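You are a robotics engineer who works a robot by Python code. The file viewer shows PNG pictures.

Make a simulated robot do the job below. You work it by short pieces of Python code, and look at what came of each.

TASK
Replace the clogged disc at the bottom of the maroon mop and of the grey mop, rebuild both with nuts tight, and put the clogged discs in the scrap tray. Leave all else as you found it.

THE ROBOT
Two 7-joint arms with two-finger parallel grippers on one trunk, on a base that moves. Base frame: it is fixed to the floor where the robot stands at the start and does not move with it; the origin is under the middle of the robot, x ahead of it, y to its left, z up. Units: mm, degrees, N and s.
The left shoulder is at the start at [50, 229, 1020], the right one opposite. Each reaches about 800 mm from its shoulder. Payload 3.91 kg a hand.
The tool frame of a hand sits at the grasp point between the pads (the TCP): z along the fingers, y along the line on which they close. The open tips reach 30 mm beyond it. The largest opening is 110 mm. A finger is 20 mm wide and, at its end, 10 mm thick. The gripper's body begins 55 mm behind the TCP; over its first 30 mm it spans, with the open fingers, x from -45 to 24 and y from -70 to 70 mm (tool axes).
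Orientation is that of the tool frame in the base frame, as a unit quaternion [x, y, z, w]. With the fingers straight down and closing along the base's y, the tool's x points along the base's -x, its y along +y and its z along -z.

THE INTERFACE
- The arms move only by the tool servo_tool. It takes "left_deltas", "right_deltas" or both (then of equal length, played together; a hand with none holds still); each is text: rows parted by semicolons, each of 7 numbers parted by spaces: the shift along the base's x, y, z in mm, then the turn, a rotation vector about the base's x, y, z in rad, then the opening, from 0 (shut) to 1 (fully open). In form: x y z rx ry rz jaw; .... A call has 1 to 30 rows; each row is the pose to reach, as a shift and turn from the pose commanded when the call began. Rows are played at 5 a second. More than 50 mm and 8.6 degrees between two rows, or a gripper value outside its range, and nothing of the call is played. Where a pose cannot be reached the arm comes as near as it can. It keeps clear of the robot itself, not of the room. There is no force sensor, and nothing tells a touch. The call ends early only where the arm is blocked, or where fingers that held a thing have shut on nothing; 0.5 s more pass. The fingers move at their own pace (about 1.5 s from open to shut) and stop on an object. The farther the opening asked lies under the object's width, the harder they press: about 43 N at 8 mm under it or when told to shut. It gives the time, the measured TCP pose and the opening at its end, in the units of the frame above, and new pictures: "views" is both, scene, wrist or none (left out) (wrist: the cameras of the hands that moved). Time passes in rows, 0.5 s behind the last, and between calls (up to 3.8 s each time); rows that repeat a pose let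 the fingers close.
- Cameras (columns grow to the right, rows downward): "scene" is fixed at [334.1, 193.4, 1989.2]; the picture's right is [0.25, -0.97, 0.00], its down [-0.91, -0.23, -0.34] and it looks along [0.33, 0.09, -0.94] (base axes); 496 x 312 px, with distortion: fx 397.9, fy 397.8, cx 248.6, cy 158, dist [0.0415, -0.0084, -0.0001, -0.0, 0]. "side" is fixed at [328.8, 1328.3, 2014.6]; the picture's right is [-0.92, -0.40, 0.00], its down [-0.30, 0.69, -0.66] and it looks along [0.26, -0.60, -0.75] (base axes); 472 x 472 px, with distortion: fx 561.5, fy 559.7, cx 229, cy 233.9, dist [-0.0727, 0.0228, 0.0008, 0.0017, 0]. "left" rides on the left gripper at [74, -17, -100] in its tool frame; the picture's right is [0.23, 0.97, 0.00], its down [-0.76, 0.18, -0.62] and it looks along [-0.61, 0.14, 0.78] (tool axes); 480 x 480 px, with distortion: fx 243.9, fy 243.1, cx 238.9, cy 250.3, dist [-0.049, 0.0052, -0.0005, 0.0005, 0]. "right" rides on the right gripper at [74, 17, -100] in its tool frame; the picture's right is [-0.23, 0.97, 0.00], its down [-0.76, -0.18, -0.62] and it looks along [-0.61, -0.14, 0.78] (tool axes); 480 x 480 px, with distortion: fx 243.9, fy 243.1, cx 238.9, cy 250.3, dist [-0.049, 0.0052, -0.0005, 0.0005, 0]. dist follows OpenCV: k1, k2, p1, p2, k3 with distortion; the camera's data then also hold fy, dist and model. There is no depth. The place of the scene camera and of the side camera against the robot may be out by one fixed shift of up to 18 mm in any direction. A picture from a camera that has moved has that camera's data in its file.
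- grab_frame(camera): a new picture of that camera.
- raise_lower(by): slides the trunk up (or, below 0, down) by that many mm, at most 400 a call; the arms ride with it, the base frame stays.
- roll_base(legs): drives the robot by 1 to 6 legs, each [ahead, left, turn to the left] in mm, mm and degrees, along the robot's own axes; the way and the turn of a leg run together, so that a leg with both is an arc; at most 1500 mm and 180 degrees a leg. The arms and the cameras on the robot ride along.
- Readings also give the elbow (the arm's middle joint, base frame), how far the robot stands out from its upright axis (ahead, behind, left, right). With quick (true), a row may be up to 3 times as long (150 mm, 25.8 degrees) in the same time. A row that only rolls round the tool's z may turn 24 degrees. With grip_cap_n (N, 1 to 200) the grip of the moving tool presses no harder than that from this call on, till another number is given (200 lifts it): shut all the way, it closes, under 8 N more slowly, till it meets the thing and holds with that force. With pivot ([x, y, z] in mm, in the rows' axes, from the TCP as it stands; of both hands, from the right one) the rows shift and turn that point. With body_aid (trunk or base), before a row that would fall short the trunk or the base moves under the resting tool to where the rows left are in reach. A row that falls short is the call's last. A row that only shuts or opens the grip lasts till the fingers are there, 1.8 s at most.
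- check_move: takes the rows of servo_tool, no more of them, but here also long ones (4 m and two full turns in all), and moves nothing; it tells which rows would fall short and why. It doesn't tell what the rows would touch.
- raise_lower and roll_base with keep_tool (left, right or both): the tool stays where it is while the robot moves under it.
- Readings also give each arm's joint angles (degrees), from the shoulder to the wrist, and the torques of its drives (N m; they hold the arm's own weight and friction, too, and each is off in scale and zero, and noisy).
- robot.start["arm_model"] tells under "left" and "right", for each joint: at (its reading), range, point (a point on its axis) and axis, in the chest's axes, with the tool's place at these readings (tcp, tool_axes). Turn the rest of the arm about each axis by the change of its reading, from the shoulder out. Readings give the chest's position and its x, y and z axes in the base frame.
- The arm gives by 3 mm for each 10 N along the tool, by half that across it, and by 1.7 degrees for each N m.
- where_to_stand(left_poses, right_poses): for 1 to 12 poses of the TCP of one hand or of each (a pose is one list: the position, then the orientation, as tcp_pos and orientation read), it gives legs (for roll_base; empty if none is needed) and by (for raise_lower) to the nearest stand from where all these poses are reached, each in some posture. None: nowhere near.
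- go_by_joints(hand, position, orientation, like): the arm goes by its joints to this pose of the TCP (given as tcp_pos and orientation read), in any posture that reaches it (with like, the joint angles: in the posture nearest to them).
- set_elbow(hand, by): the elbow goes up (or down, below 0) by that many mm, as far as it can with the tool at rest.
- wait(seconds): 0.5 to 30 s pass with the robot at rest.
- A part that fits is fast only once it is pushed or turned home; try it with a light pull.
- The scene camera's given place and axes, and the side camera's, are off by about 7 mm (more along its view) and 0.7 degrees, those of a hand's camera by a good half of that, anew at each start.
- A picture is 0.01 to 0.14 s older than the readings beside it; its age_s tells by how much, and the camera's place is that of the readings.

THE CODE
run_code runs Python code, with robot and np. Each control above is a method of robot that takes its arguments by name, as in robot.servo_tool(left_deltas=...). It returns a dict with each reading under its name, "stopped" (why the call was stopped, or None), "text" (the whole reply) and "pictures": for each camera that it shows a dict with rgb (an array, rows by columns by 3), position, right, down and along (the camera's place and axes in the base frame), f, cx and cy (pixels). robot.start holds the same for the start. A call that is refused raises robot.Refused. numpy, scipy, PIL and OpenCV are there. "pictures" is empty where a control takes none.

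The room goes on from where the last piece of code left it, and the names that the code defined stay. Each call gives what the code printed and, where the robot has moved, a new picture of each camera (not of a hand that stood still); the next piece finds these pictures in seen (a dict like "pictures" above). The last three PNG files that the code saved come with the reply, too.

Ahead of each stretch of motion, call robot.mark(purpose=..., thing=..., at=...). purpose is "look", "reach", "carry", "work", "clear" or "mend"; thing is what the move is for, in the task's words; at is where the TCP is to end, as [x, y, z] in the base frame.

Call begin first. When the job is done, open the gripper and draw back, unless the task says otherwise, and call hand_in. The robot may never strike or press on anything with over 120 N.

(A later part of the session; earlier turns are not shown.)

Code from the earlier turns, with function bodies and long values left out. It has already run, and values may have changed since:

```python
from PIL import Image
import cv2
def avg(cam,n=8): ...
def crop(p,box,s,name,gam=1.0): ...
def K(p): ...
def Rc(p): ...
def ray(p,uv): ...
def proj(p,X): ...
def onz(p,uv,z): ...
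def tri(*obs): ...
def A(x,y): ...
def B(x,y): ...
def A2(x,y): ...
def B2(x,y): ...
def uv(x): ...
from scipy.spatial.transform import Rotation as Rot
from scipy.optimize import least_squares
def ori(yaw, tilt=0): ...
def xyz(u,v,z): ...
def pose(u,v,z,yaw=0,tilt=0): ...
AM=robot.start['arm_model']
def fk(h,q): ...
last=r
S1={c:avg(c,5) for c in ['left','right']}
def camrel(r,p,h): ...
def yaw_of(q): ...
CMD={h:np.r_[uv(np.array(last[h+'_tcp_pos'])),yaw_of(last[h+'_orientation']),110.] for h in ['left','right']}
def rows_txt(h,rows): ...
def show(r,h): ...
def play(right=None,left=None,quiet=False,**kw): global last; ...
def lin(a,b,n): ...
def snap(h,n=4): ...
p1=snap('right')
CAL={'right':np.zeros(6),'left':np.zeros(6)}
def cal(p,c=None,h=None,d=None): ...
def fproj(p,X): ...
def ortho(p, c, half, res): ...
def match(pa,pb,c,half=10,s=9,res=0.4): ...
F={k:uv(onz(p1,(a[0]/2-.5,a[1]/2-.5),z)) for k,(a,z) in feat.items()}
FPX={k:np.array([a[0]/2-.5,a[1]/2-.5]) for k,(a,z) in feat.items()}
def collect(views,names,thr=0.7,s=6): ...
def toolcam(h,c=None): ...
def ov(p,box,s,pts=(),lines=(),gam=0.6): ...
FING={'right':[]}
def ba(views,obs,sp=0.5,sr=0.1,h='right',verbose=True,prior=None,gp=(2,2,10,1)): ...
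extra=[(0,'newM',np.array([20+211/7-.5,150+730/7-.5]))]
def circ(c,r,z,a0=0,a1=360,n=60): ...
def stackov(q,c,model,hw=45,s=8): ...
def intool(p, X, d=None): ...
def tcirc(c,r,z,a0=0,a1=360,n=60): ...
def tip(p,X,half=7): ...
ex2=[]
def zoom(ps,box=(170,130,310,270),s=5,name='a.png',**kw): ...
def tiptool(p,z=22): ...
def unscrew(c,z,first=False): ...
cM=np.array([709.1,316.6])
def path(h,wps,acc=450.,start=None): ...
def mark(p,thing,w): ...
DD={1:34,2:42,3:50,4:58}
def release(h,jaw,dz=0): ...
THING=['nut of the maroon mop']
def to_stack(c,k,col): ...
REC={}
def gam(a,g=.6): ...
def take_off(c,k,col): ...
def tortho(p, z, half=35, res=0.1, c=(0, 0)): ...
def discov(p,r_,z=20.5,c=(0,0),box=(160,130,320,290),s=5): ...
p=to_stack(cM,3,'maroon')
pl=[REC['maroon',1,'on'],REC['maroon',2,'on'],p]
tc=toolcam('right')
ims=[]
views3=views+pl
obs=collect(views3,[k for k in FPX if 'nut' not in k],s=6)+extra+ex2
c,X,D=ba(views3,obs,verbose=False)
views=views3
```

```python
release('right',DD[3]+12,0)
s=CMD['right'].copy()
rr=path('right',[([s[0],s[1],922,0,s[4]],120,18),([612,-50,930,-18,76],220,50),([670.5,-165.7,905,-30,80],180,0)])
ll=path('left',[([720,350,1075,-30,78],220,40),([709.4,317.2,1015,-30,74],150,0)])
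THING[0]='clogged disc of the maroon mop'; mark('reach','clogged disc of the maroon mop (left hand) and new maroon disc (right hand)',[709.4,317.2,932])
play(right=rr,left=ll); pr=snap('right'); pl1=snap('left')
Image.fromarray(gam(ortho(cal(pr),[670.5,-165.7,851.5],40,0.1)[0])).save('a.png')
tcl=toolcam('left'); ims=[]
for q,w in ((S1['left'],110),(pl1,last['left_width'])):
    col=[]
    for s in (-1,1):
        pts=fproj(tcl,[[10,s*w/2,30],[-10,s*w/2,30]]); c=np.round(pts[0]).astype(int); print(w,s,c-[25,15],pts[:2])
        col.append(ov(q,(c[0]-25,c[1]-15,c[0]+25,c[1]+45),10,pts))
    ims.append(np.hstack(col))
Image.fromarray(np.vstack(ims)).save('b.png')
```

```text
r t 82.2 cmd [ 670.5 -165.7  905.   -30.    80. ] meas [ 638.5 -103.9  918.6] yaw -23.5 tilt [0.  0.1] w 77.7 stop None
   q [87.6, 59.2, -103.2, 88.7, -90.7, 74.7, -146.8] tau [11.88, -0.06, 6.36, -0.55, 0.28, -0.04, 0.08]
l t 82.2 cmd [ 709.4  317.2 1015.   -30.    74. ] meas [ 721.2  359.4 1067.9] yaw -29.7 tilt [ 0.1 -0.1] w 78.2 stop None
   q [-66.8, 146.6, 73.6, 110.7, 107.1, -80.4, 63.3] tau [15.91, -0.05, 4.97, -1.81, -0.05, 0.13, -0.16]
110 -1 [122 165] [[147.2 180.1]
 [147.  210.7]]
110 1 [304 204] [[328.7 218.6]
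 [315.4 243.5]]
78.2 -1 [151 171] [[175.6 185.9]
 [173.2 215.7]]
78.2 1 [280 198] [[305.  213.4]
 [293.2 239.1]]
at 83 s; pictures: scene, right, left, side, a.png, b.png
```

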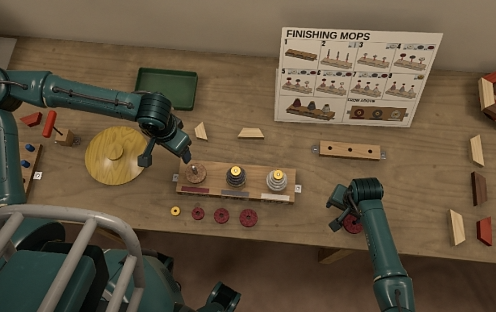

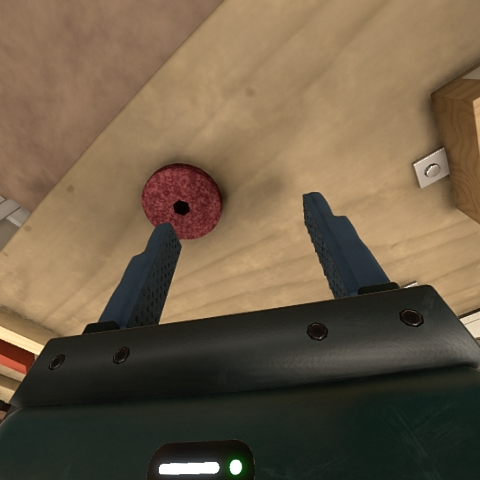

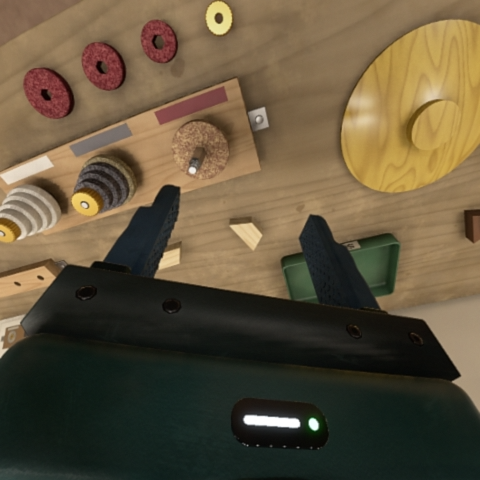

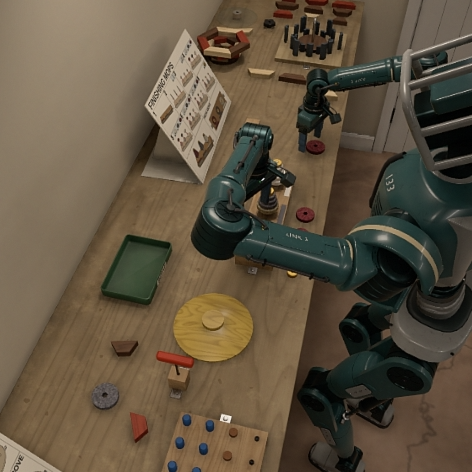

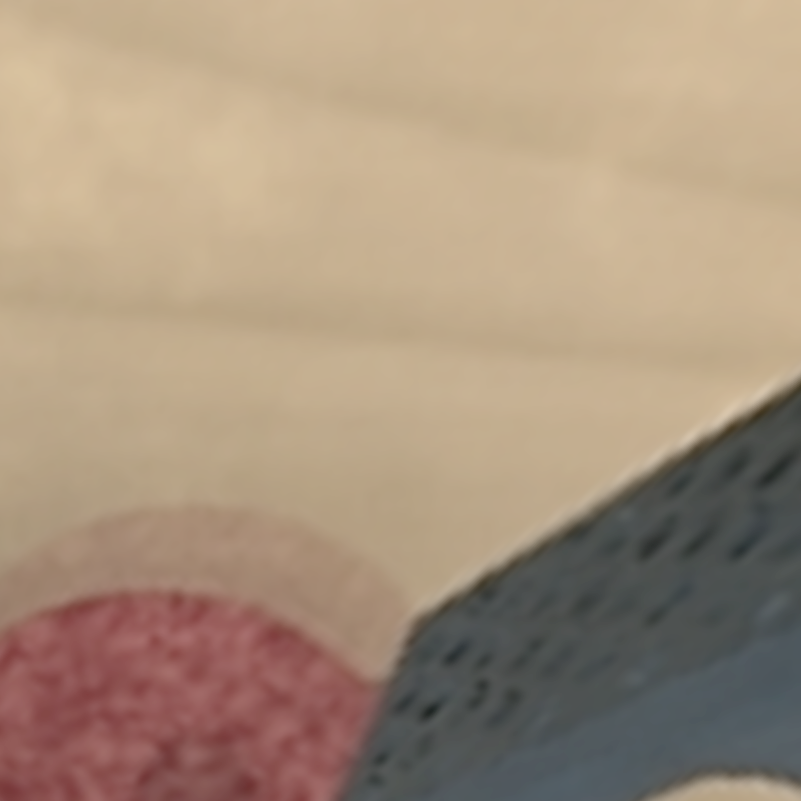

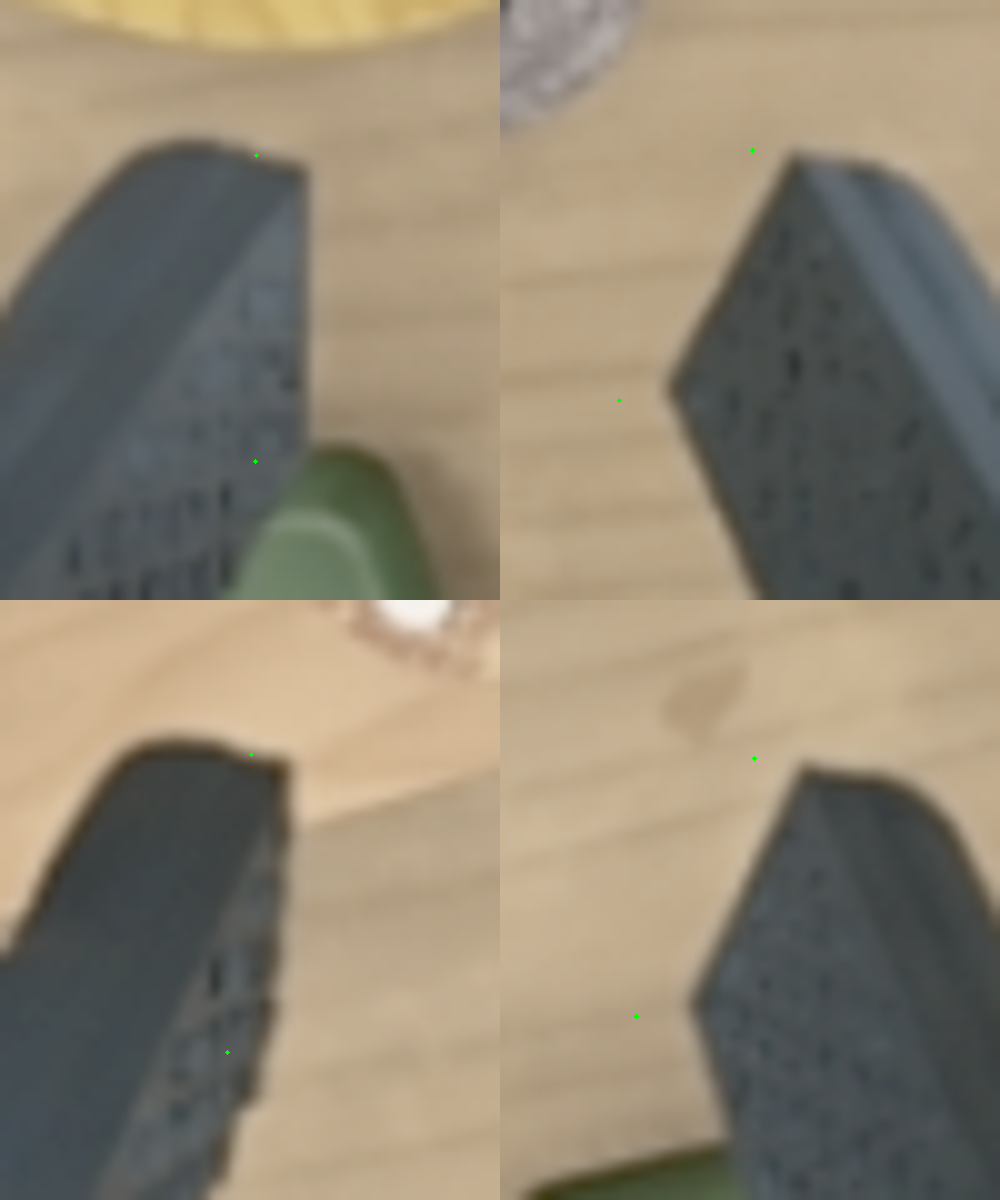

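```python
print(last['text'])
print(np.array(rr)); print(np.array(ll))
g=robot.grab_frame(camera='right'); print(g['text'], g.keys())
print(uv(g['pictures']['right']['position']))
print(robot.check_move(left_deltas='-5 -42 -53 0 0 0 0.7; -5 -42 -135 0 0 0 0.7')['text'])
```

```text
t: 82.2
left_tcp_pos: [652.8, 472.4, 1067.9]
left_orientation: [0.176, 0.984, -0.001, 0.001]
left_width: 78.2
left_joint angles: [-66.8, 146.6, 73.6, 110.7, 107.1, -80.4, 63.3]
left_joint torques: [15.91, -0.05, 4.97, -1.81, -0.05, 0.13, -0.16]
left_elbow: [604.5, 763.7, 1298.5]
left hand out of reach, approached as far as the arm can: row 10 (row 10: joint 1, 2 at its end (1 is at the shoulder); short by 7.0 mm and 0.0 degrees)
right_tcp_pos: [646.9, 1.8, 918.6]
right_orientation: [0.123, 0.992, 0.001, 0.0]
right_width: 77.7
right_joint angles: [87.6, 59.2, -103.2, 88.7, -90.7, 74.7, -146.8]
right_joint torques: [11.88, -0.06, 6.36, -0.55, 0.28, -0.04, 0.08]
right_elbow: [369.0, -76.1, 1185.7]
left joints allow a turn about the tool's z of: [230.0, -110.0]
right joints allow a turn about the tool's z of: [310.0, -20.0]
trunk travel left (down, up): [-420.0, 83.0]
robot x, y, heading: [238.8, 444.2, -10.5]
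stands out: [532.0, 295.0, 448.0, 550.0]
chest position: [237.0, 442.3, 1199.1]
chest axes: [[0.9831, -0.1832, 0.0004], [0.1832, 0.9831, 0.0001], [-0.0004, 0.0, 1.0]]
[[ 607.   158.   882.6    0.    62. ]
 [ 607.   158.   905.2   -0.    62. ]
 [ 607.2  150.5  920.    -0.6   62.5]
 [ 607.7  129.   923.1   -2.5   64. ]
 [ 608.6   91.8  924.5   -5.7   66.5]
 [ 609.6   48.8  926.2   -9.4   69.3]
 [ 610.7    5.9  927.9  -13.2   72.2]
 [ 614.5  -35.7  928.   -16.9   74.8]
 [ 624.8  -72.6  924.4  -20.4   76.7]
 [ 638.8 -103.   918.5  -23.5   77.8]
 [ 654.4 -133.9  911.9  -26.7   78.9]
 [ 666.3 -157.3  906.8  -29.1   79.7]
 [ 670.5 -165.7  905.   -30.    80. ]]
[[ 810.1  706.5 1129.6  -20.1  109.2]
 [ 803.3  679.7 1125.5  -20.9  106.8]
 [ 793.   638.9 1119.3  -22.   103.2]
 [ 782.3  596.7 1112.8  -23.2   99.6]
 [ 771.7  554.5 1106.3  -24.3   95.9]
 [ 761.   512.4 1099.9  -25.5   92.2]
 [ 750.4  470.2 1093.4  -26.7   88.5]
 [ 739.7  428.  1087.   -27.8   84.8]
 [ 729.1  385.9 1080.5  -29.    81.1]
 [ 720.1  352.  1066.   -29.8   78. ]
 [ 714.5  332.9 1043.7  -30.    75.9]
 [ 710.9  321.9 1023.7  -30.    74.6]
 [ 709.4  317.2 1015.   -30.    74. ]]
taken dict_keys(['stopped', 'text', 'taken', 'pictures'])
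[ 580.   -57.5 1018.4]
left hand would fall short: row 1, 2 (row 1: joint 1, 2 at its end (1 is at the shoulder); short by 66.0 mm and 0.0 degrees; another posture of the arm reaches the last pose; with body_aid the robot looks for a place from which the rows are in reach)
at 83 s; pictures: scene, side
```

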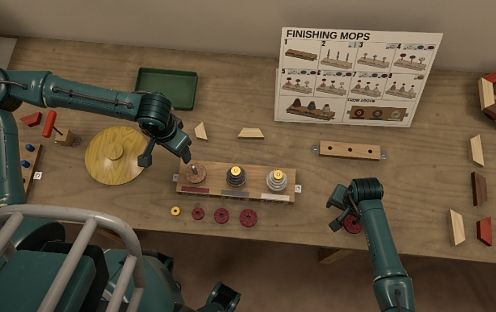

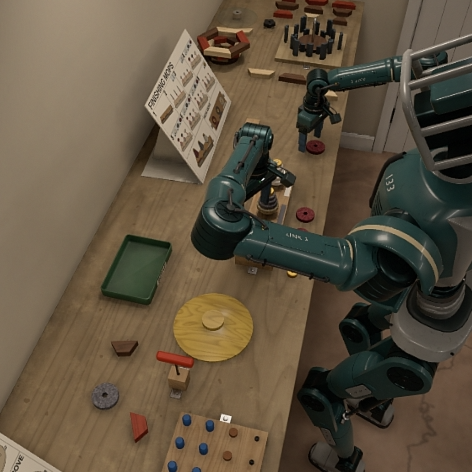

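```python
CMD['right']=np.array(rr[9]); CMD['left']=np.array([721.2,359.2,1067.6,-29.8,78.])
pr=snap('right'); pl1=snap('left')
CP=np.array([236.2,443.2,1199.8]); CR=Rot.from_euler('z',-10.55,degrees=True).as_matrix()
def fkw(h,q):
    x,R,el=fk(h,q); return uv(CP+CR@x),CR@R,uv(CP+CR@el)
def ik(h,w,q0,ez=None,tilt=0):
    Rt=ori(w[3],tilt).as_matrix(); rg=np.array(AM[h]['range'])
    def res(q):
        x,R,el=fkw(h,q); return np.r_[x-w[:3],300*Rot.from_matrix(R@Rt.T).as_rotvec(),0 if ez is None else .05*(el[2]-ez),.002*(q-q0)]
    s=least_squares(res,np.clip(q0,rg[:,0]+1,rg[:,1]-1),bounds=(rg[:,0],rg[:,1])); return s.x,np.linalg.norm(s.fun[:6])
qc=np.array(last['left_joint angles']); print(fkw('left',qc)[::2])
for q0 in ([110,33,-106,110,107,-80,63],):
  for ez in (1180,1290):
    q,e=ik('left',np.array([712,330,1065,-30]),np.array(q0,float),ez); print(q,e,fkw('left',q)[2])
    for t in np.linspace(0,1,9):
        x,R,el=fkw('left',qc+(q-qc)*t); print('  ',x,uv(R[:,2]),el)
for w in ([709,317,932,-30],[710,203,932,-30],[710,203,1020,-30],[985,490,880,-10],[985,420,880,-10],[950,805,873,0]):
    print(w,ik('left',np.array(w,float),np.array([95,30,-90,100,90,-80,60.]),1180))
```

```text
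(array([ 721.3,  359. , 1067.2]), array([ 718.1,  657. , 1300.7]))
[  84.9   27.7  -73.8  107.8   89.8 -104.5   69.4] 5.2359133537137326e-05 [ 739.7  619.9 1180. ]
   [ 721.3  359.  1067.2] [-0. -0. -1.] [ 718.1  657.  1300.7]
   [ 804.9  489.5 1109.4] [ 0.1  0.1 -1. ] [ 665.3  746.1 1338. ]
   [ 825.   610.5 1127.5] [ 0.2  0.1 -1. ] [ 604.7  822.  1324.1]
   [ 812.2  679.2 1100.4] [ 0.1 -0.  -1. ] [ 562.6  870.1 1266.1]
   [ 798.5  672.5 1049.8] [ 0.  -0.2 -1. ] [ 557.   880.3 1187.7]
   [ 791.7  599.5 1014.1] [-0.1 -0.3 -0.9] [ 590.7  850.8 1120.1]
   [ 778.4  494.2 1013.5] [-0.2 -0.3 -0.9] [ 649.3  788.4 1090.6]
   [ 748.1  395.9 1037.9] [-0.2 -0.2 -1. ] [ 707.8  706.4 1112.5]
   [ 712.  330. 1065.] [-0. -0. -1.] [ 739.7  619.9 1180. ]
[ 109.5   28.4 -102.4  107.8  105.6  -82.3   66.4] 9.566529663204624e-06 [ 726.1  628.3 1290. ]
   [ 721.3  359.  1067.2] [-0. -0. -1.] [ 718.1  657.  1300.7]
   [ 806.2  491.5 1111.7] [ 0.1  0.1 -1. ] [ 658.6  748.7 1346.1]
   [ 825.5  609.5 1128.9] [ 0.2  0.  -1. ] [ 592.7  826.9 1331.2]
   [ 815.   662.8 1098.5] [ 0.1 -0.2 -1. ] [ 553.1  874.  1268.1]
   [ 806.1  630.3 1053. ] [ 0.  -0.4 -0.9] [ 559.4  879.3 1189.7]
   [ 795.7  534.7 1033.3] [-0.1 -0.5 -0.8] [ 608.1  843.6 1135.8]
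   [ 766.5  426.4 1044.1] [-0.2 -0.5 -0.8] [ 674.1  778.4 1135. ]
   [ 725.9  351.4 1058.8] [-0.2 -0.3 -0.9] [ 723.   701.1 1192.7]
   [ 712.  330. 1065.] [-0. -0. -1.] [ 726.1  628.3 1290. ]
[709, 317, 932, -30] (array([  86.8,   26. , -100.5,  105.2,   84. ,  -79.3,   69.9]), np.float64(2.3077722730710998e-05))
[710, 203, 932, -30] (array([  87. ,    4.9, -100.5,   81.2,   88.7,  -78.9,   66.7]), np.float64(4.655633580192628e-05))
[710, 203, 1020, -30] (array([ 85.9,   5.7, -83. ,  83.1,  85.1, -96.1,  66.8]), np.float64(5.3796744895314286e-05))
[985, 490, 880, -10] (array([  88. ,   28.1, -120.6,   44.7,  112.4,  -67.1,   22.4]), np.float64(0.00038603787822532443))
[985, 420, 880, -10] (array([  88.9,   13.7, -135.5,   33. ,  130.3,  -66.1,   20.7]), np.float64(0.0013058303851214384))
[950, 805, 873, 0] (array([  86.5,   61.4, -119.6,   46.6,  112.6,  -65.6,    0.6]), np.float64(0.0003632215442061495))
at 83 s; pictures: none, as the robot has not moved
```

```python
FING['left']=[]
for w,s,b,f,r_ in [(110,-1,(122,165),(310,168),None),(110,1,(304,204),(293,149),(162,388)),(78.2,-1,(151,171),(295,160),None),(78.2,1,(280,198),(302,161),(186,402))]:
    FING['left'].append((w,s,1,np.array(b)+np.array(f)/10-.5))
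    if r_: FING['left'].append((w,s,-1,np.array(b)+np.array(r_)/10-.5))
FW={k:X[k].copy() for k in X}
PRI={k:(v,0.2) for k,v in FW.items()}
FN=[k for k in FPX if 'nut' not in k and k in FW]
def balef(vs,ex=[]):
    obs=collect([p1]+vs,FN,s=9); obs=[(i-1,k,px) for i,k,px in obs if i>0]+ex; print([(i,k) for i,k,_ in obs])
    F.update(FW)
    c,X_,D_=ba(vs,obs,h='left',prior=PRI,gp=(0.5,.15,9.67,.1),verbose=False); CAL['left']=c
    with np.printoptions(precision=2): print(c,D_)
    return D_
Dl=balef([pl1])
tgt=[712,330,1065,-30]
mark('mend','clogged disc of the maroon mop',tgt)
try:
    r=robot.go_by_joints(hand='left',position=pose(*tgt)[:3],orientation=pose(*tgt)[3:],like=[92,27,-82,108,94,-98,68]); last=r; print(r['text'])
    CMD['left']=np.array(tgt+[78.],float)
except robot.Refused as ex: print('refused',ex)
```

```text
[(0, 'BL'), (0, 'FL'), (0, 'lab1'), (0, 'lab2'), (0, 'lab3'), (0, 's1'), (0, 's2'), (0, 's3'), (0, 's4'), (0, 's5'), (0, 'spot3')]
[-2.33  0.62 -3.03 -0.01 -0.24  0.18] [[-1.56  0.23  0.37 -0.01  0.09  0.07]]
refused it found no way there; nothing moved
at 83 s; pictures: scene, side
```

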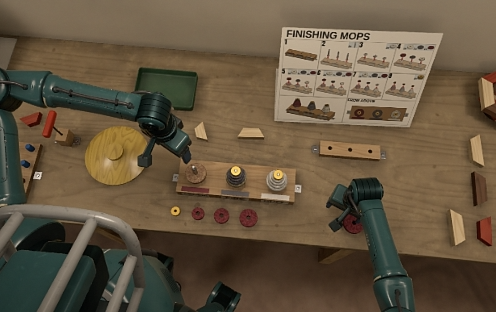

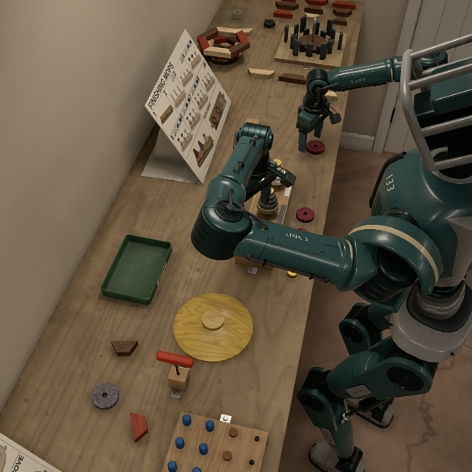

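```python
def dev(q):
    a=fkw('left',qc)[0]; b=fkw('left',q)[0]; P_=np.array([fkw('left',qc+(q-qc)*t)[0] for t in np.linspace(0,1,31)])
    t=np.clip((P_-a)@(b-a)/((b-a)@(b-a)),0,1); return round(np.linalg.norm(P_-a-t[:,None]*(b-a),axis=1).max()),round(P_[:,2].min())
for w in ([760,480,1070,-30],[770,530,1070,-30],[780,570,1070,-30],[790,610,1070,-30]):
    for ez in (1200,1240):
        q,e=ik('left',np.array(w,float),np.array([90,50,-80,110,95,-95,40.]),ez); print(w,ez,q,dev(q))
```

```text
[760, 480, 1070, -30] 1200 [  88.6   56.6  -76.7  116.6   94.8 -101.2   50.3] (217, 1047)
[760, 480, 1070, -30] 1240 [103.   57.3 -93.9 116.6  99.5 -93.2  49.3] (216, 1046)
[770, 530, 1070, -30] 1200 [  88.2   65.4  -76.1  117.4   95.  -101.2   42.4] (178, 1054)
[770, 530, 1070, -30] 1240 [107.2  65.8 -98.5 117.4  99.6 -93.2  41.3] (182, 1050)
[780, 570, 1070, -30] 1200 [  87.6   71.6  -75.6  116.4   94.8 -101.2   35.1] (153, 1059)
[780, 570, 1070, -30] 1240 [ 112.7   71.6 -104.6  116.4   99.4  -93.2   34.1] (161, 1052)
[790, 610, 1070, -30] 1200 [  86.7   77.1  -74.8  114.3   94.3 -101.2   27.4] (133, 1064)
[790, 610, 1070, -30] 1240 [ 121.5   76.5 -114.   114.3   99.2  -93.2   26.5] (146, 1051)
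at 83 s; pictures: none, as the robot has not moved
```

```python
_play=play
def play(right=None,left=None,quiet=False,**kw):
    r=_play(right=right,left=left,quiet=quiet,**kw)
    for l in r['text'].split('\n'):
        if any(s in l for s in ('out of reach','short','block','slip','nothing')): print(r['text']); raise RuntimeError(l)
    return r
def ok(h,rows):
    t=robot.check_move(**{h+'_deltas':rows_txt(h,rows[:30])})['text']
    if 'every row' not in t: raise RuntimeError(t)
tgt=[770,530,1070,-30]
mark('mend','clogged disc of the maroon mop',tgt)
r=robot.go_by_joints(hand='left',position=pose(*tgt)[:3],orientation=pose(*tgt)[3:],like=[88.2,65.4,-76.1,117.4,95,-101.2,42.4]); last=r
CMD['left']=np.array(tgt+[78.],float); show(r,'left')
nm=uv(onz(cal(pr),(181.5,207),851.5)); print(nm)
rr=path('right',[([nm[0],nm[1],895,-30,76],150,0)])
ll=path('left',[([716,338,1045,-30,76],220,30),([709.4,317.2,1003,-30,74],130,0)])
ok('left',ll); ok('right',rr)
mark('reach','clogged disc of the maroon mop (left hand) and new maroon disc (right hand)',[709.4,317.2,932])
play(right=rr,left=ll); pr2=snap('right'); pl2=snap('left')
Dl=balef([pl1,pl2]); print(intool(pl2,FW['nutM'],Dl[-1]))
Image.fromarray(np.hstack([gam(ortho(cal(q),nm,35,0.1)[0]) for q in (pr,pr2)])).save('a.png')
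```

```text
l t 87.9 cmd [ 770.  530. 1070.  -30.   78.] meas [ 770.1  530.  1069.8] yaw -29.9 tilt [ 0.  -0.3] w 78.2 stop None
   q [85.4, 65.4, -72.9, 117.7, 94.3, -102.0, 42.6] tau [11.97, 0.37, 5.43, 0.21, -0.03, 0.14, -0.14]
[ 622.4 -141.   851.5]
r t 90.1 cmd [ 622.4 -141.   895.   -30.    76. ] meas [ 621.5 -140.4  895.2] yaw -30.0 tilt [-0.  -0.4] w 77.7 stop None
   q [86.0, 61.7, -105.1, 84.9, -90.5, 71.4, -146.5] tau [11.87, 0.26, 6.01, -0.45, 0.24, -0.14, 0.05]
l t 90.1 cmd [ 709.4  317.2 1003.   -30.    74. ] meas [ 708.8  318.8 1000.5] yaw -29.8 tilt [ 0.2 -0.2] w 75.2 stop None
   q [82.0, 27.0, -81.8, 107.4, 84.4, -96.3, 69.6] tau [16.02, -0.49, 5.58, 0.91, -0.04, 0.15, -0.08]
[(0, 'BL'), (0, 'FL'), (1, 'FL'), (0, 'lab1'), (1, 'lab1'), (0, 'lab2'), (1, 'lab2'), (0, 'lab3'), (1, 'lab3'), (0, 's1'), (1, 's1'), (0, 's2'), (1, 's2'), (0, 's3'), (1, 's3'), (0, 's4'), (1, 's4'), (0, 's5'), (0, 'spot3')]
[-2.44  0.92 -3.46  0.08 -0.2   0.21] [[-1.15  0.16  0.23 -0.03  0.07  0.06]
 [-0.57  0.3   0.08  0.05  0.06  0.01]]
[ 0.7 -1.6 40.8]
at 90 s; pictures: scene, right, left, side, a.png
```

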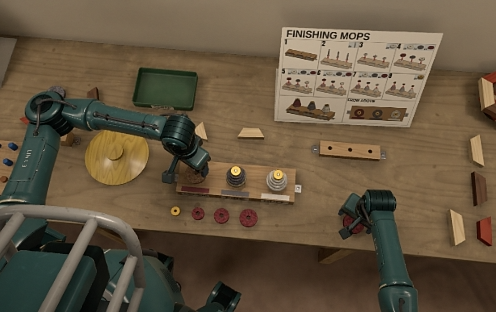

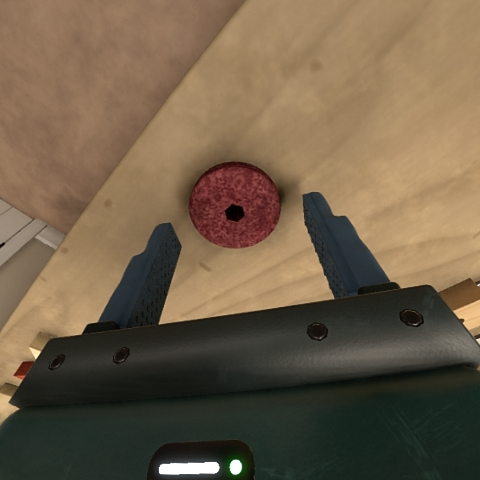

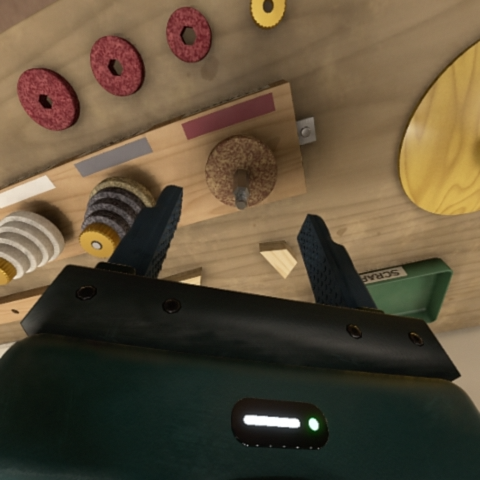

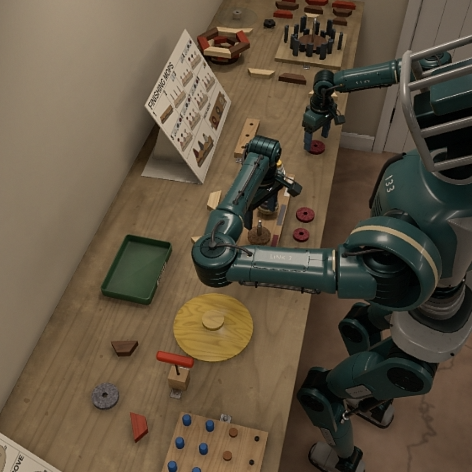

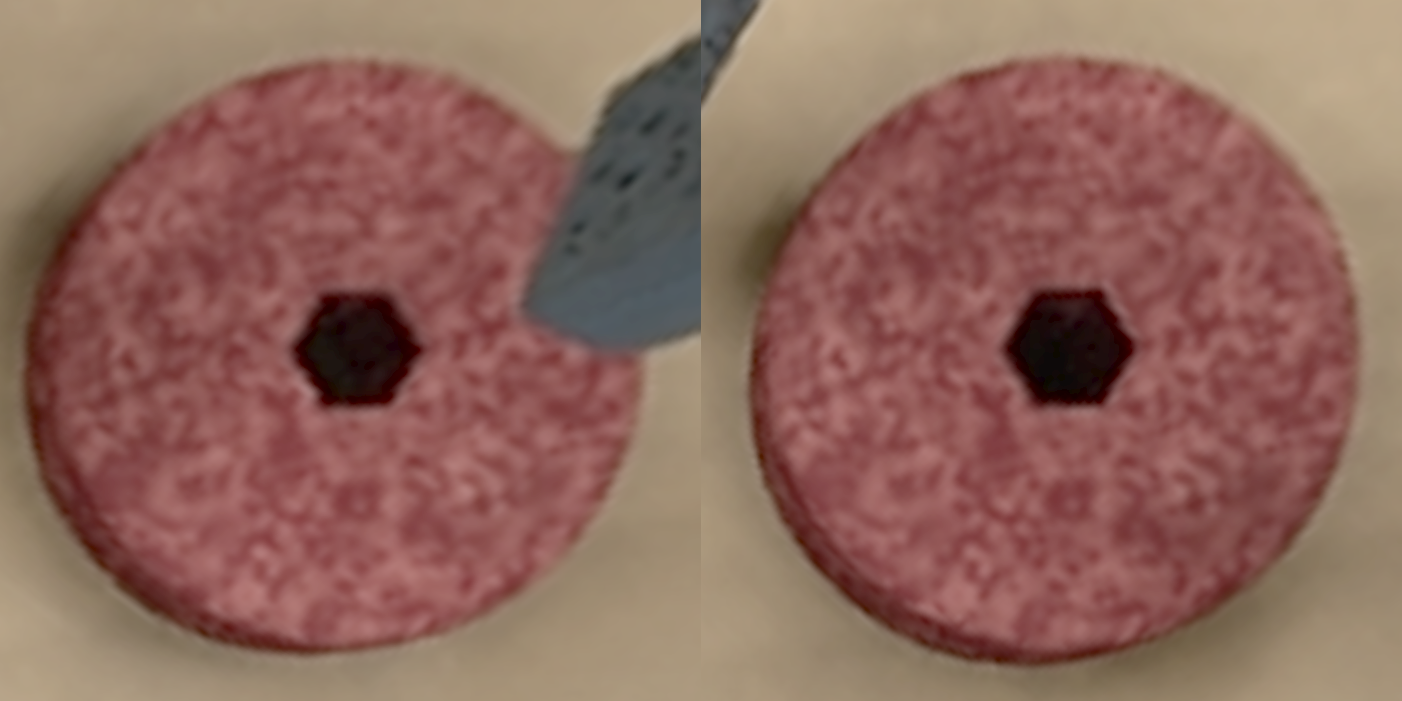

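```python
def hexfit(p,z,c=(0,0),half=10):
    """centre (tool x,y) of the dark bore at tool depth z, and the angle of a hex corner (deg, anticlockwise from above, against the hand's heading)"""
    tc=toolcam(p['hand']); c=np.array(c,float); res=.05
    g=np.arange(-half,half+res/2,res); dx,dy=np.meshgrid(g,g,indexing='ij'); rr_=np.hypot(dx,dy)
    for it in range(4):
        px=fproj(tc,np.stack([c[0]+dx,c[1]+dy,z+0*dx],-1)).astype(np.float32)
        a=cv2.remap(p['rgb'].astype(np.float32),px[...,0],px[...,1],cv2.INTER_CUBIC)[...,0]
        lo=np.percentile(a[rr_<half],15); hi=np.percentile(a[rr_<half],60); m=(a<lo+.42*(hi-lo))&(rr_<half)
        n,lab,st,_=cv2.connectedComponentsWithStats(m.astype(np.uint8)); m=lab==1+st[1:,4].argmax()
        from scipy.ndimage import binary_fill_holes
        m=binary_fill_holes(m); o=np.array([dx[m].mean(),dy[m].mean()]); c=c+o
    w=-(dx[m]-o[0])+1j*(dy[m]-o[1]); s6=(w**6/np.maximum(abs(w),1e-6)**4).sum()
    af=np.sqrt(m.sum()*res*res/0.866)
    return np.array([c[0],c[1],np.degrees(np.angle(s6))/6%60,af])
np.set_printoptions(precision=2)
print(hexfit(REC['maroon',1,'down'],23.3),hexfit(REC['maroon',2,'down'],24),hexfit(REC['maroon',3,'down'],21.5))
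hx=hexfit(pr2,895-851.5); print(hx)
def hexl(c,af,z,ang):
    a=np.radians(ang+60*np.arange(7)); r_=af/2/.866; return np.c_[c[0]-r_*np.cos(a),c[1]+r_*np.sin(a),z+0*a]
q=REC['maroon',3,'on']
Image.fromarray(np.hstack([gam(tortho(q,z,12,.03)) for q,z in ((REC['maroon',3,'on'],-.5),(REC['maroon',3,'down'],21.5))])).save('a.png')
tcl=toolcam('left')
Image.fromarray(ov(pl2,(190,125,290,225),9,lines=[fproj(tcl,tcirc((.7,-1.6),3,40.8)),fproj(tcl,tcirc((.7,-1.6),29,40.8+50))])).save('b.png')
```

```text
[ 0.85 -0.01  8.35 11.35] [ 0.57 -0.02  7.2  11.15] [ 0.5  -0.06  4.23 10.95]
[-0.52 -2.17  0.41 11.34]
at 90 s; pictures: a.png, b.png
```

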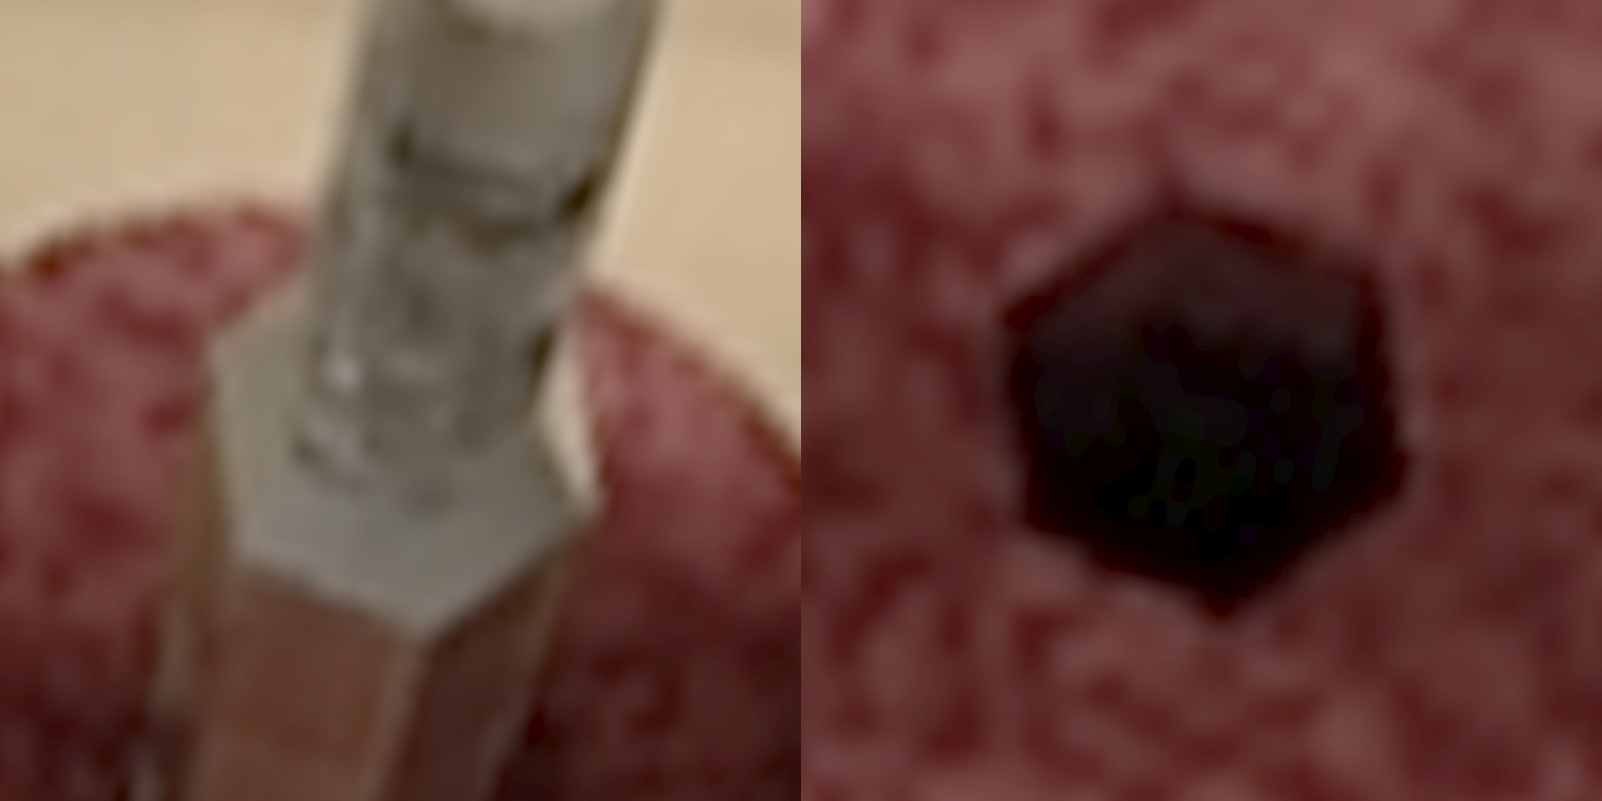

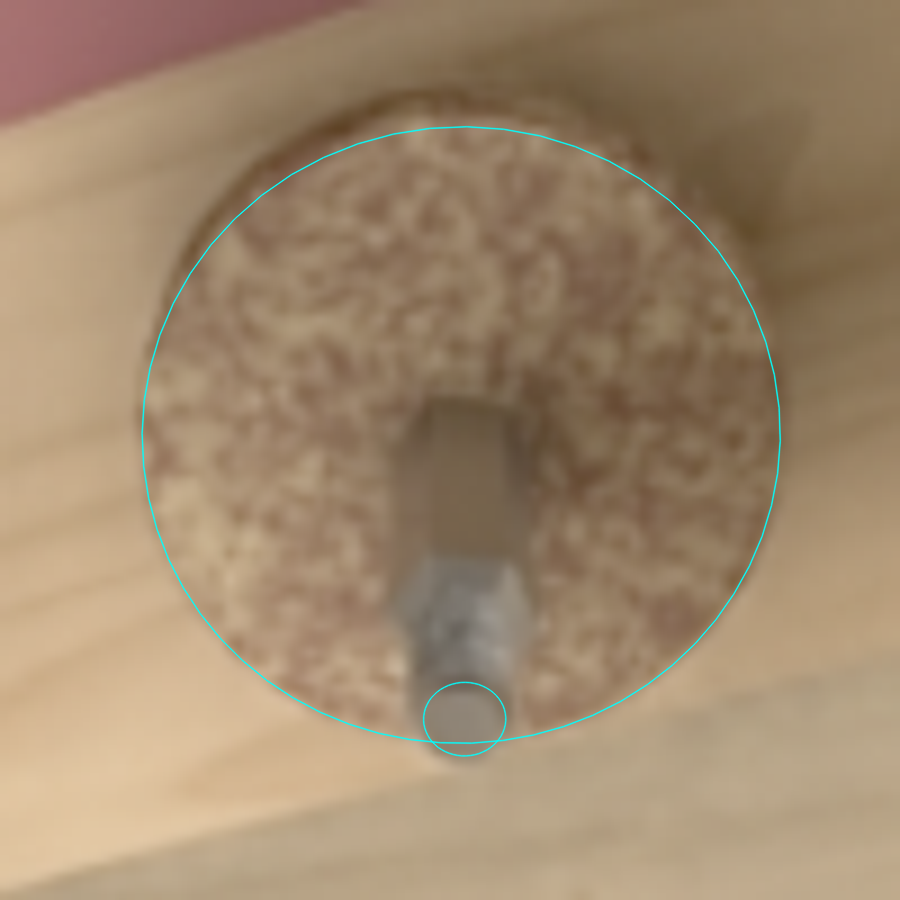

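```python
def t2w(yaw,d):
    a=np.radians(yaw); return -d[0]*np.array([np.cos(a),np.sin(a)])+d[1]*np.array([-np.sin(a),np.cos(a)])
HEX={'maroon':8.}
hx=hexfit(snap('right'),895-851.5); print(hx)
cr=CMD['right'][:2]+t2w(-30,hx[:2]-[.4,0]); cl=CMD['left'][:2]+t2w(-30,[.4,-1.6])
rr=path('right',[([*cr,872,-30,70],60,0)]); ll=path('left',[([*cl,985,-30,73],100,5),([*cl,933,-30,70],100,0)])
play(right=rr,left=ll); a=snap('right'); b=snap('left')
hx=hexfit(a,20.5); print(hx)
Dl=balef([pl1,pl2,b]); sp=intool(b,FW['nutM'],Dl[-1]); print(sp)
Image.fromarray(np.hstack([discov(a,29),discov(b,29,21)])).save('a.png')
assert np.abs(hx[:2]).max()<2 and np.abs(sp[:2]).max()<2
rr=CMD['right'].copy(); rr[4]=0; ll=CMD['left'].copy(); ll[4]=0
play(right=[rr],left=[ll]); a=snap('right'); b=snap('left'); REC['maroon',4,'on']=b
print(hexfit(a,20.5))
Image.fromarray(np.hstack([discov(a,29),discov(b,29,21)])).save('a.png')
for q in (pl1,): Image.fromarray(gam(ortho(cal(q),[990,460,862],130,0.4)[0])).save('b.png')
```

```text
[-0.52 -2.16  0.4  11.34]
r t 91.6 cmd [ 622.15 -143.35  872.    -30.     70.  ] meas [ 623.   -142.46  872.5 ] yaw -30.0 tilt [-0.01 -0.36] w 71.6 stop None
   q [83.1, 60.3, -105.5, 82.4, -90.9, 68.4, -147.2] tau [12.61, 1.85, 5.46, -0.63, 0.22, -0.11, 0.07]
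l t 91.6 cmd [708.25 316.01 933.   -30.    70.  ] meas [707.99 315.81 933.  ] yaw -29.8 tilt [ 0.11 -0.04] w 69.4 stop None
   q [76.0, 26.6, -87.7, 105.4, 76.7, -89.3, 68.7] tau [16.24, -0.04, 5.48, 2.23, -0.06, 0.11, -0.05]
[ 1.29 -1.03  0.56 11.32]
[(0, 'BL'), (0, 'FL'), (1, 'FL'), (2, 'FL'), (0, 'lab1'), (1, 'lab1'), (2, 'lab1'), (0, 'lab2'), (1, 'lab2'), (2, 'lab2'), (0, 'lab3'), (1, 'lab3'), (2, 'lab3'), (0, 's1'), (1, 's1'), (0, 's2'), (1, 's2'), (0, 's3'), (1, 's3'), (0, 's4'), (1, 's4'), (0, 's5'), (0, 'spot3')]
[-2.51  0.88 -3.29  0.08 -0.17  0.22] [[-1.24  0.15  0.34 -0.04  0.07  0.05]
 [-0.62  0.28  0.22  0.05  0.07 -0.  ]
 [-0.07  0.46 -0.42  0.05  0.02  0.06]]
[  0.14   0.95 -28.69]
r t 92.6 cmd [ 622.15 -143.35  872.    -30.      0.  ] meas [ 623.   -142.46  872.7 ] yaw -30.0 tilt [-0.01 -0.36] w 58.5 stop None
   q [83.1, 60.3, -105.5, 82.5, -90.9, 68.4, -147.2] tau [12.34, 1.18, 5.76, -0.61, 0.23, -0.12, 0.07]
l t 92.6 cmd [708.25 316.01 933.   -30.     0.  ] meas [708.12 315.99 932.8 ] yaw -29.8 tilt [ 0.18 -0.18] w 58.2 stop None
   q [75.9, 26.6, -87.7, 105.4, 76.6, -89.4, 68.7] tau [16.56, -0.27, 5.49, 2.04, 0.1, 0.09, -0.09]
[ 1.45 -0.04 59.95 11.29]
at 93 s; pictures: scene, right, left, side, a.png, b.png
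```

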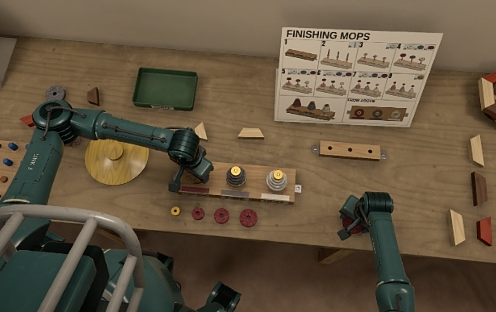

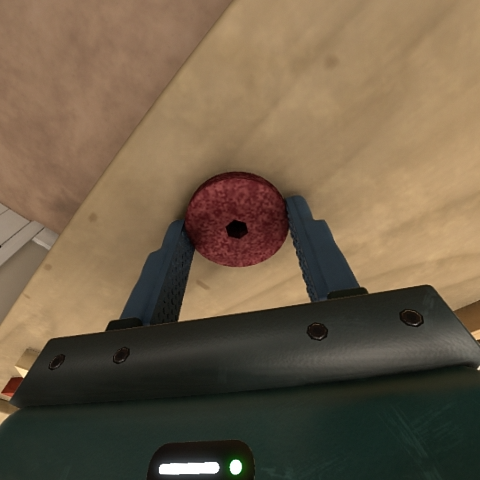

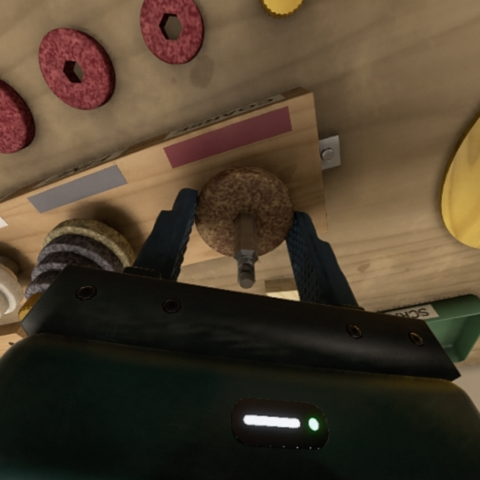

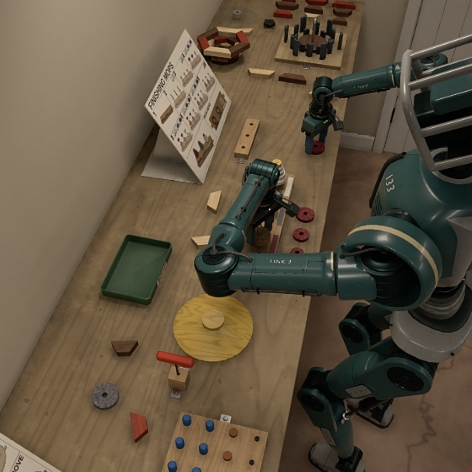

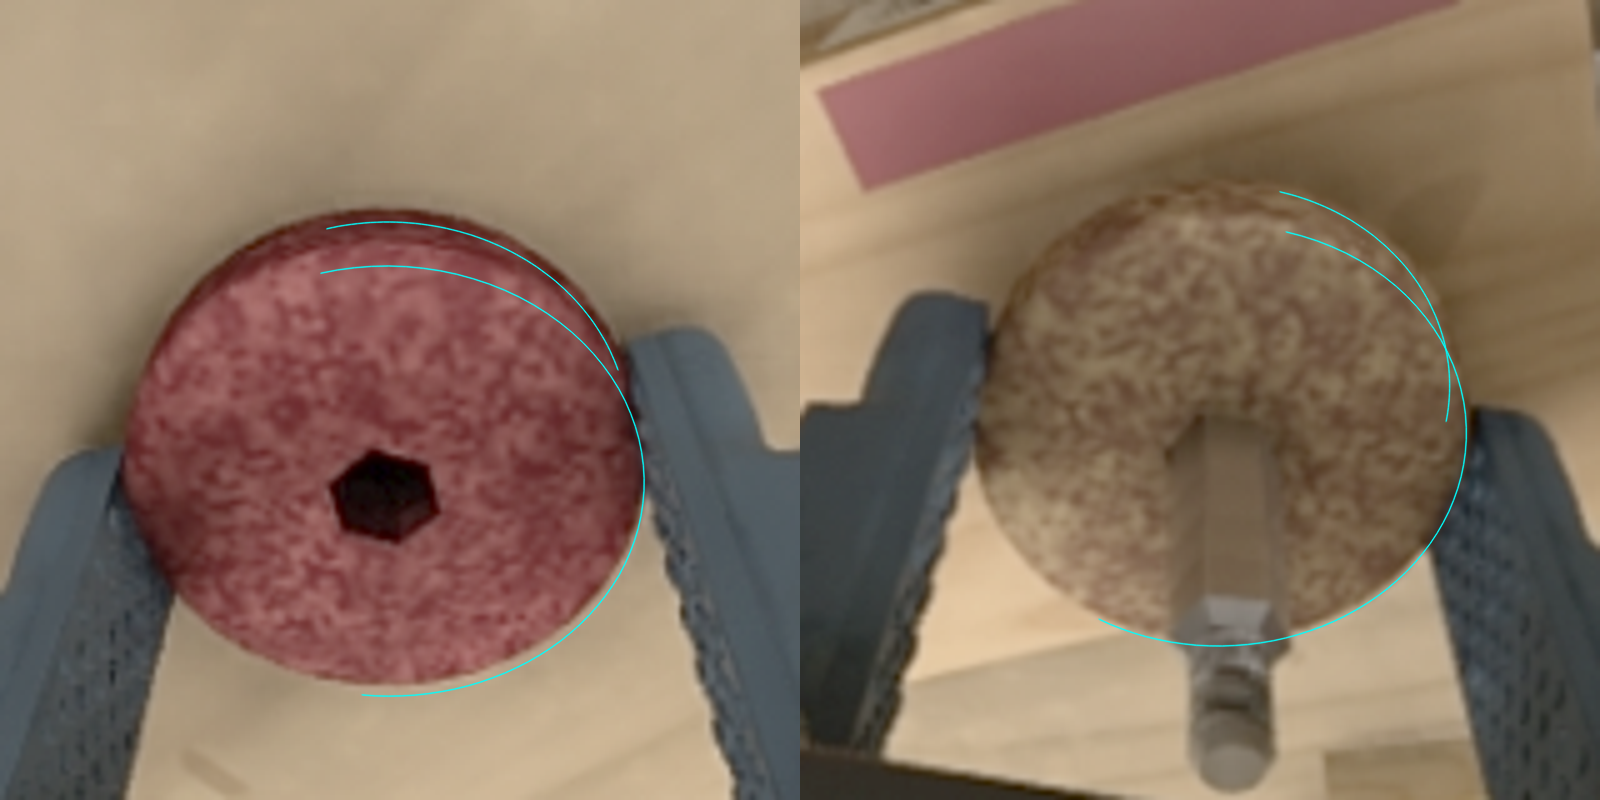

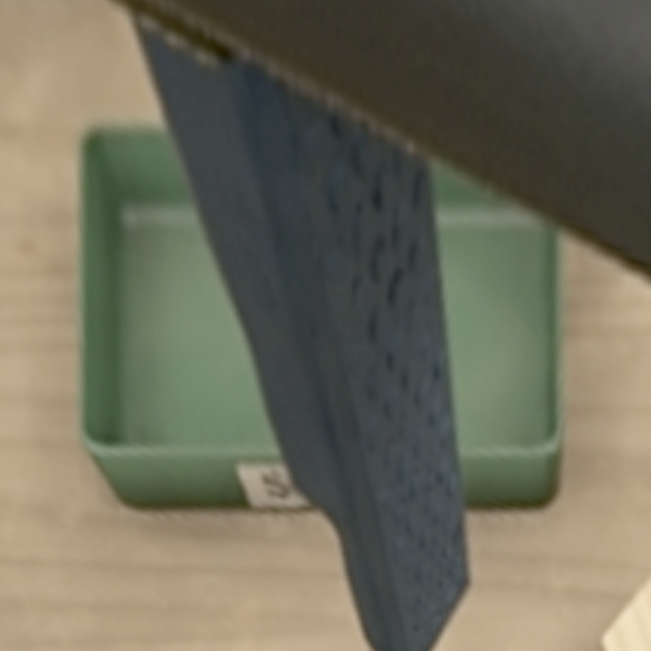

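```python
SP={'maroon':np.array([709.3,317.2,961.]),'grey':np.array([709.9,202.9,961.])}
def localize(p,s=6):
    obs=[(k,px) for i,k,px in collect([p1,p],FN,s=s) if i==1]; F.update(FW)
    def res(d):
        q=cal(p,d=d); return np.r_[np.concatenate([(fproj(q,xyz(*FW[k]))-px)/0.25 for k,px in obs]+[[]]),d[:3]/.7,d[3:]/.1]
    s_=least_squares(res,np.zeros(6),loss='soft_l1'); print('  loc',len(obs),s_.x,round(s_.cost,1)); return s_.x
hx=hexfit(a,21); 
sl=CMD['left'].copy(); sr=CMD['right'].copy()
ll=path('left',[([*sl[:2],998,-30,0],60,0),([*sl[:2],1022,-30,0],120,18),([965,420,985,-44,0],220,45),([985,428,920,-45,0],150,0)])
ct=SP['maroon'][:2]-t2w(8,hx[:2])
rr=path('right',[([*sr[:2],930,-30,0],100,30),([635,0,1025,-15,0],160,60),([*ct,1025,8,0],200,20),([*ct,1000,8,0],80,0)])
print(len(ll),len(rr)); n=max(len(ll),len(rr))
print([round(np.linalg.norm(ll[min(i,len(ll)-1)][:2]-rr[min(i,len(rr)-1)][:2])) for i in range(n)])
ok('left',ll); ok('right',rr)
mark('carry','new maroon disc (right hand) and clogged disc to the scrap tray (left hand)',[*ct,932])
play(right=rr,left=ll); a=snap('right'); b=snap('left')
print(hexfit(a,21),intool(a,SP['maroon'],localize(a)))
Image.fromarray(gam(ortho(cal(b),[990,460,864],130,0.4)[0])).save('b.png')
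```

```text
18 20
[467, 467, 464, 449, 429, 404, 380, 361, 348, 343, 342, 341, 343, 348, 343, 327, 309, 299, 296, 296]
Traceback (most recent call last):
  File "code39", line 15, in <module>
    ok('left',ll); ok('right',rr)
                   ~~^^^^^^^^^^^^
  File "code36", line 10, in ok
    if 'every row' not in t: raise RuntimeError(t)
                             ^^^^^^^^^^^^^^^^^^^^^
RuntimeError: right hand would fall short: row 16, 17, 18, 19, 20 (row 16: the arm would meet the other arm; short by 36.0 mm and 3.0 degrees; the last pose is in reach with the trunk moved by -200.0 mm; with body_aid the robot looks for a place from which the rows are in reach)
at 93 s; pictures: scene, side
```

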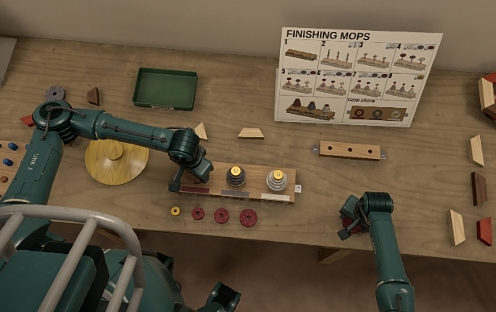

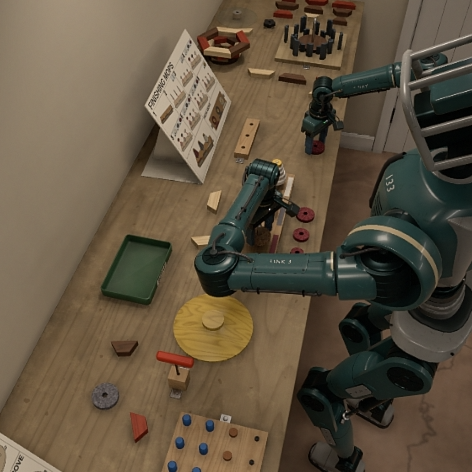

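```python
def ok2(right,left):
    n=max(len(right),len(left)); pad=lambda x:list(x)+[x[-1]]*(n-len(x))
    t=robot.check_move(right_deltas=rows_txt('right',pad(right)[:30]),left_deltas=rows_txt('left',pad(left)[:30]))['text']
    if 'every row' not in t: raise RuntimeError(t)
ok2(rr,ll)
mark('carry','new maroon disc (right hand) and clogged disc to the scrap tray (left hand)',[*ct,932])
play(right=rr,left=ll); a=snap('right'); b=snap('left')
print(hexfit(a,21),intool(a,SP['maroon'],localize(a)))
Image.fromarray(gam(ortho(cal(b),[990,460,864],130,0.4)[0])).save('b.png')
```

```text
r t 97.0 cmd [ 710.4   317.47 1000.      8.      0.  ] meas [ 710.4   317.54 1000.3 ] yaw 7.8 tilt [-0.12 -0.23] w 58.5 stop None
   q [95.0, 4.1, -97.2, 89.4, -85.1, 83.4, -123.2] tau [14.11, 0.3, 6.27, -0.58, 0.2, -0.19, 0.1]
l t 97.0 cmd [985. 428. 920. -45.   0.] meas [986.01 429.02 919.9 ] yaw -45.1 tilt [-0.   -0.26] w 58.2 stop None
   q [78.1, 22.9, -81.0, 40.8, 79.7, -84.4, -7.6] tau [22.22, 0.04, 3.68, 1.44, 0.06, 0.03, -0.06]
  loc 8 [ 0.45 -0.01 -1.08  0.05  0.09 -0.08] 7.5
[-0.35 -0.47 50.24  9.8 ] [ 1.91 -1.99 38.99]
at 97 s; pictures: scene, right, left, side, b.png
```

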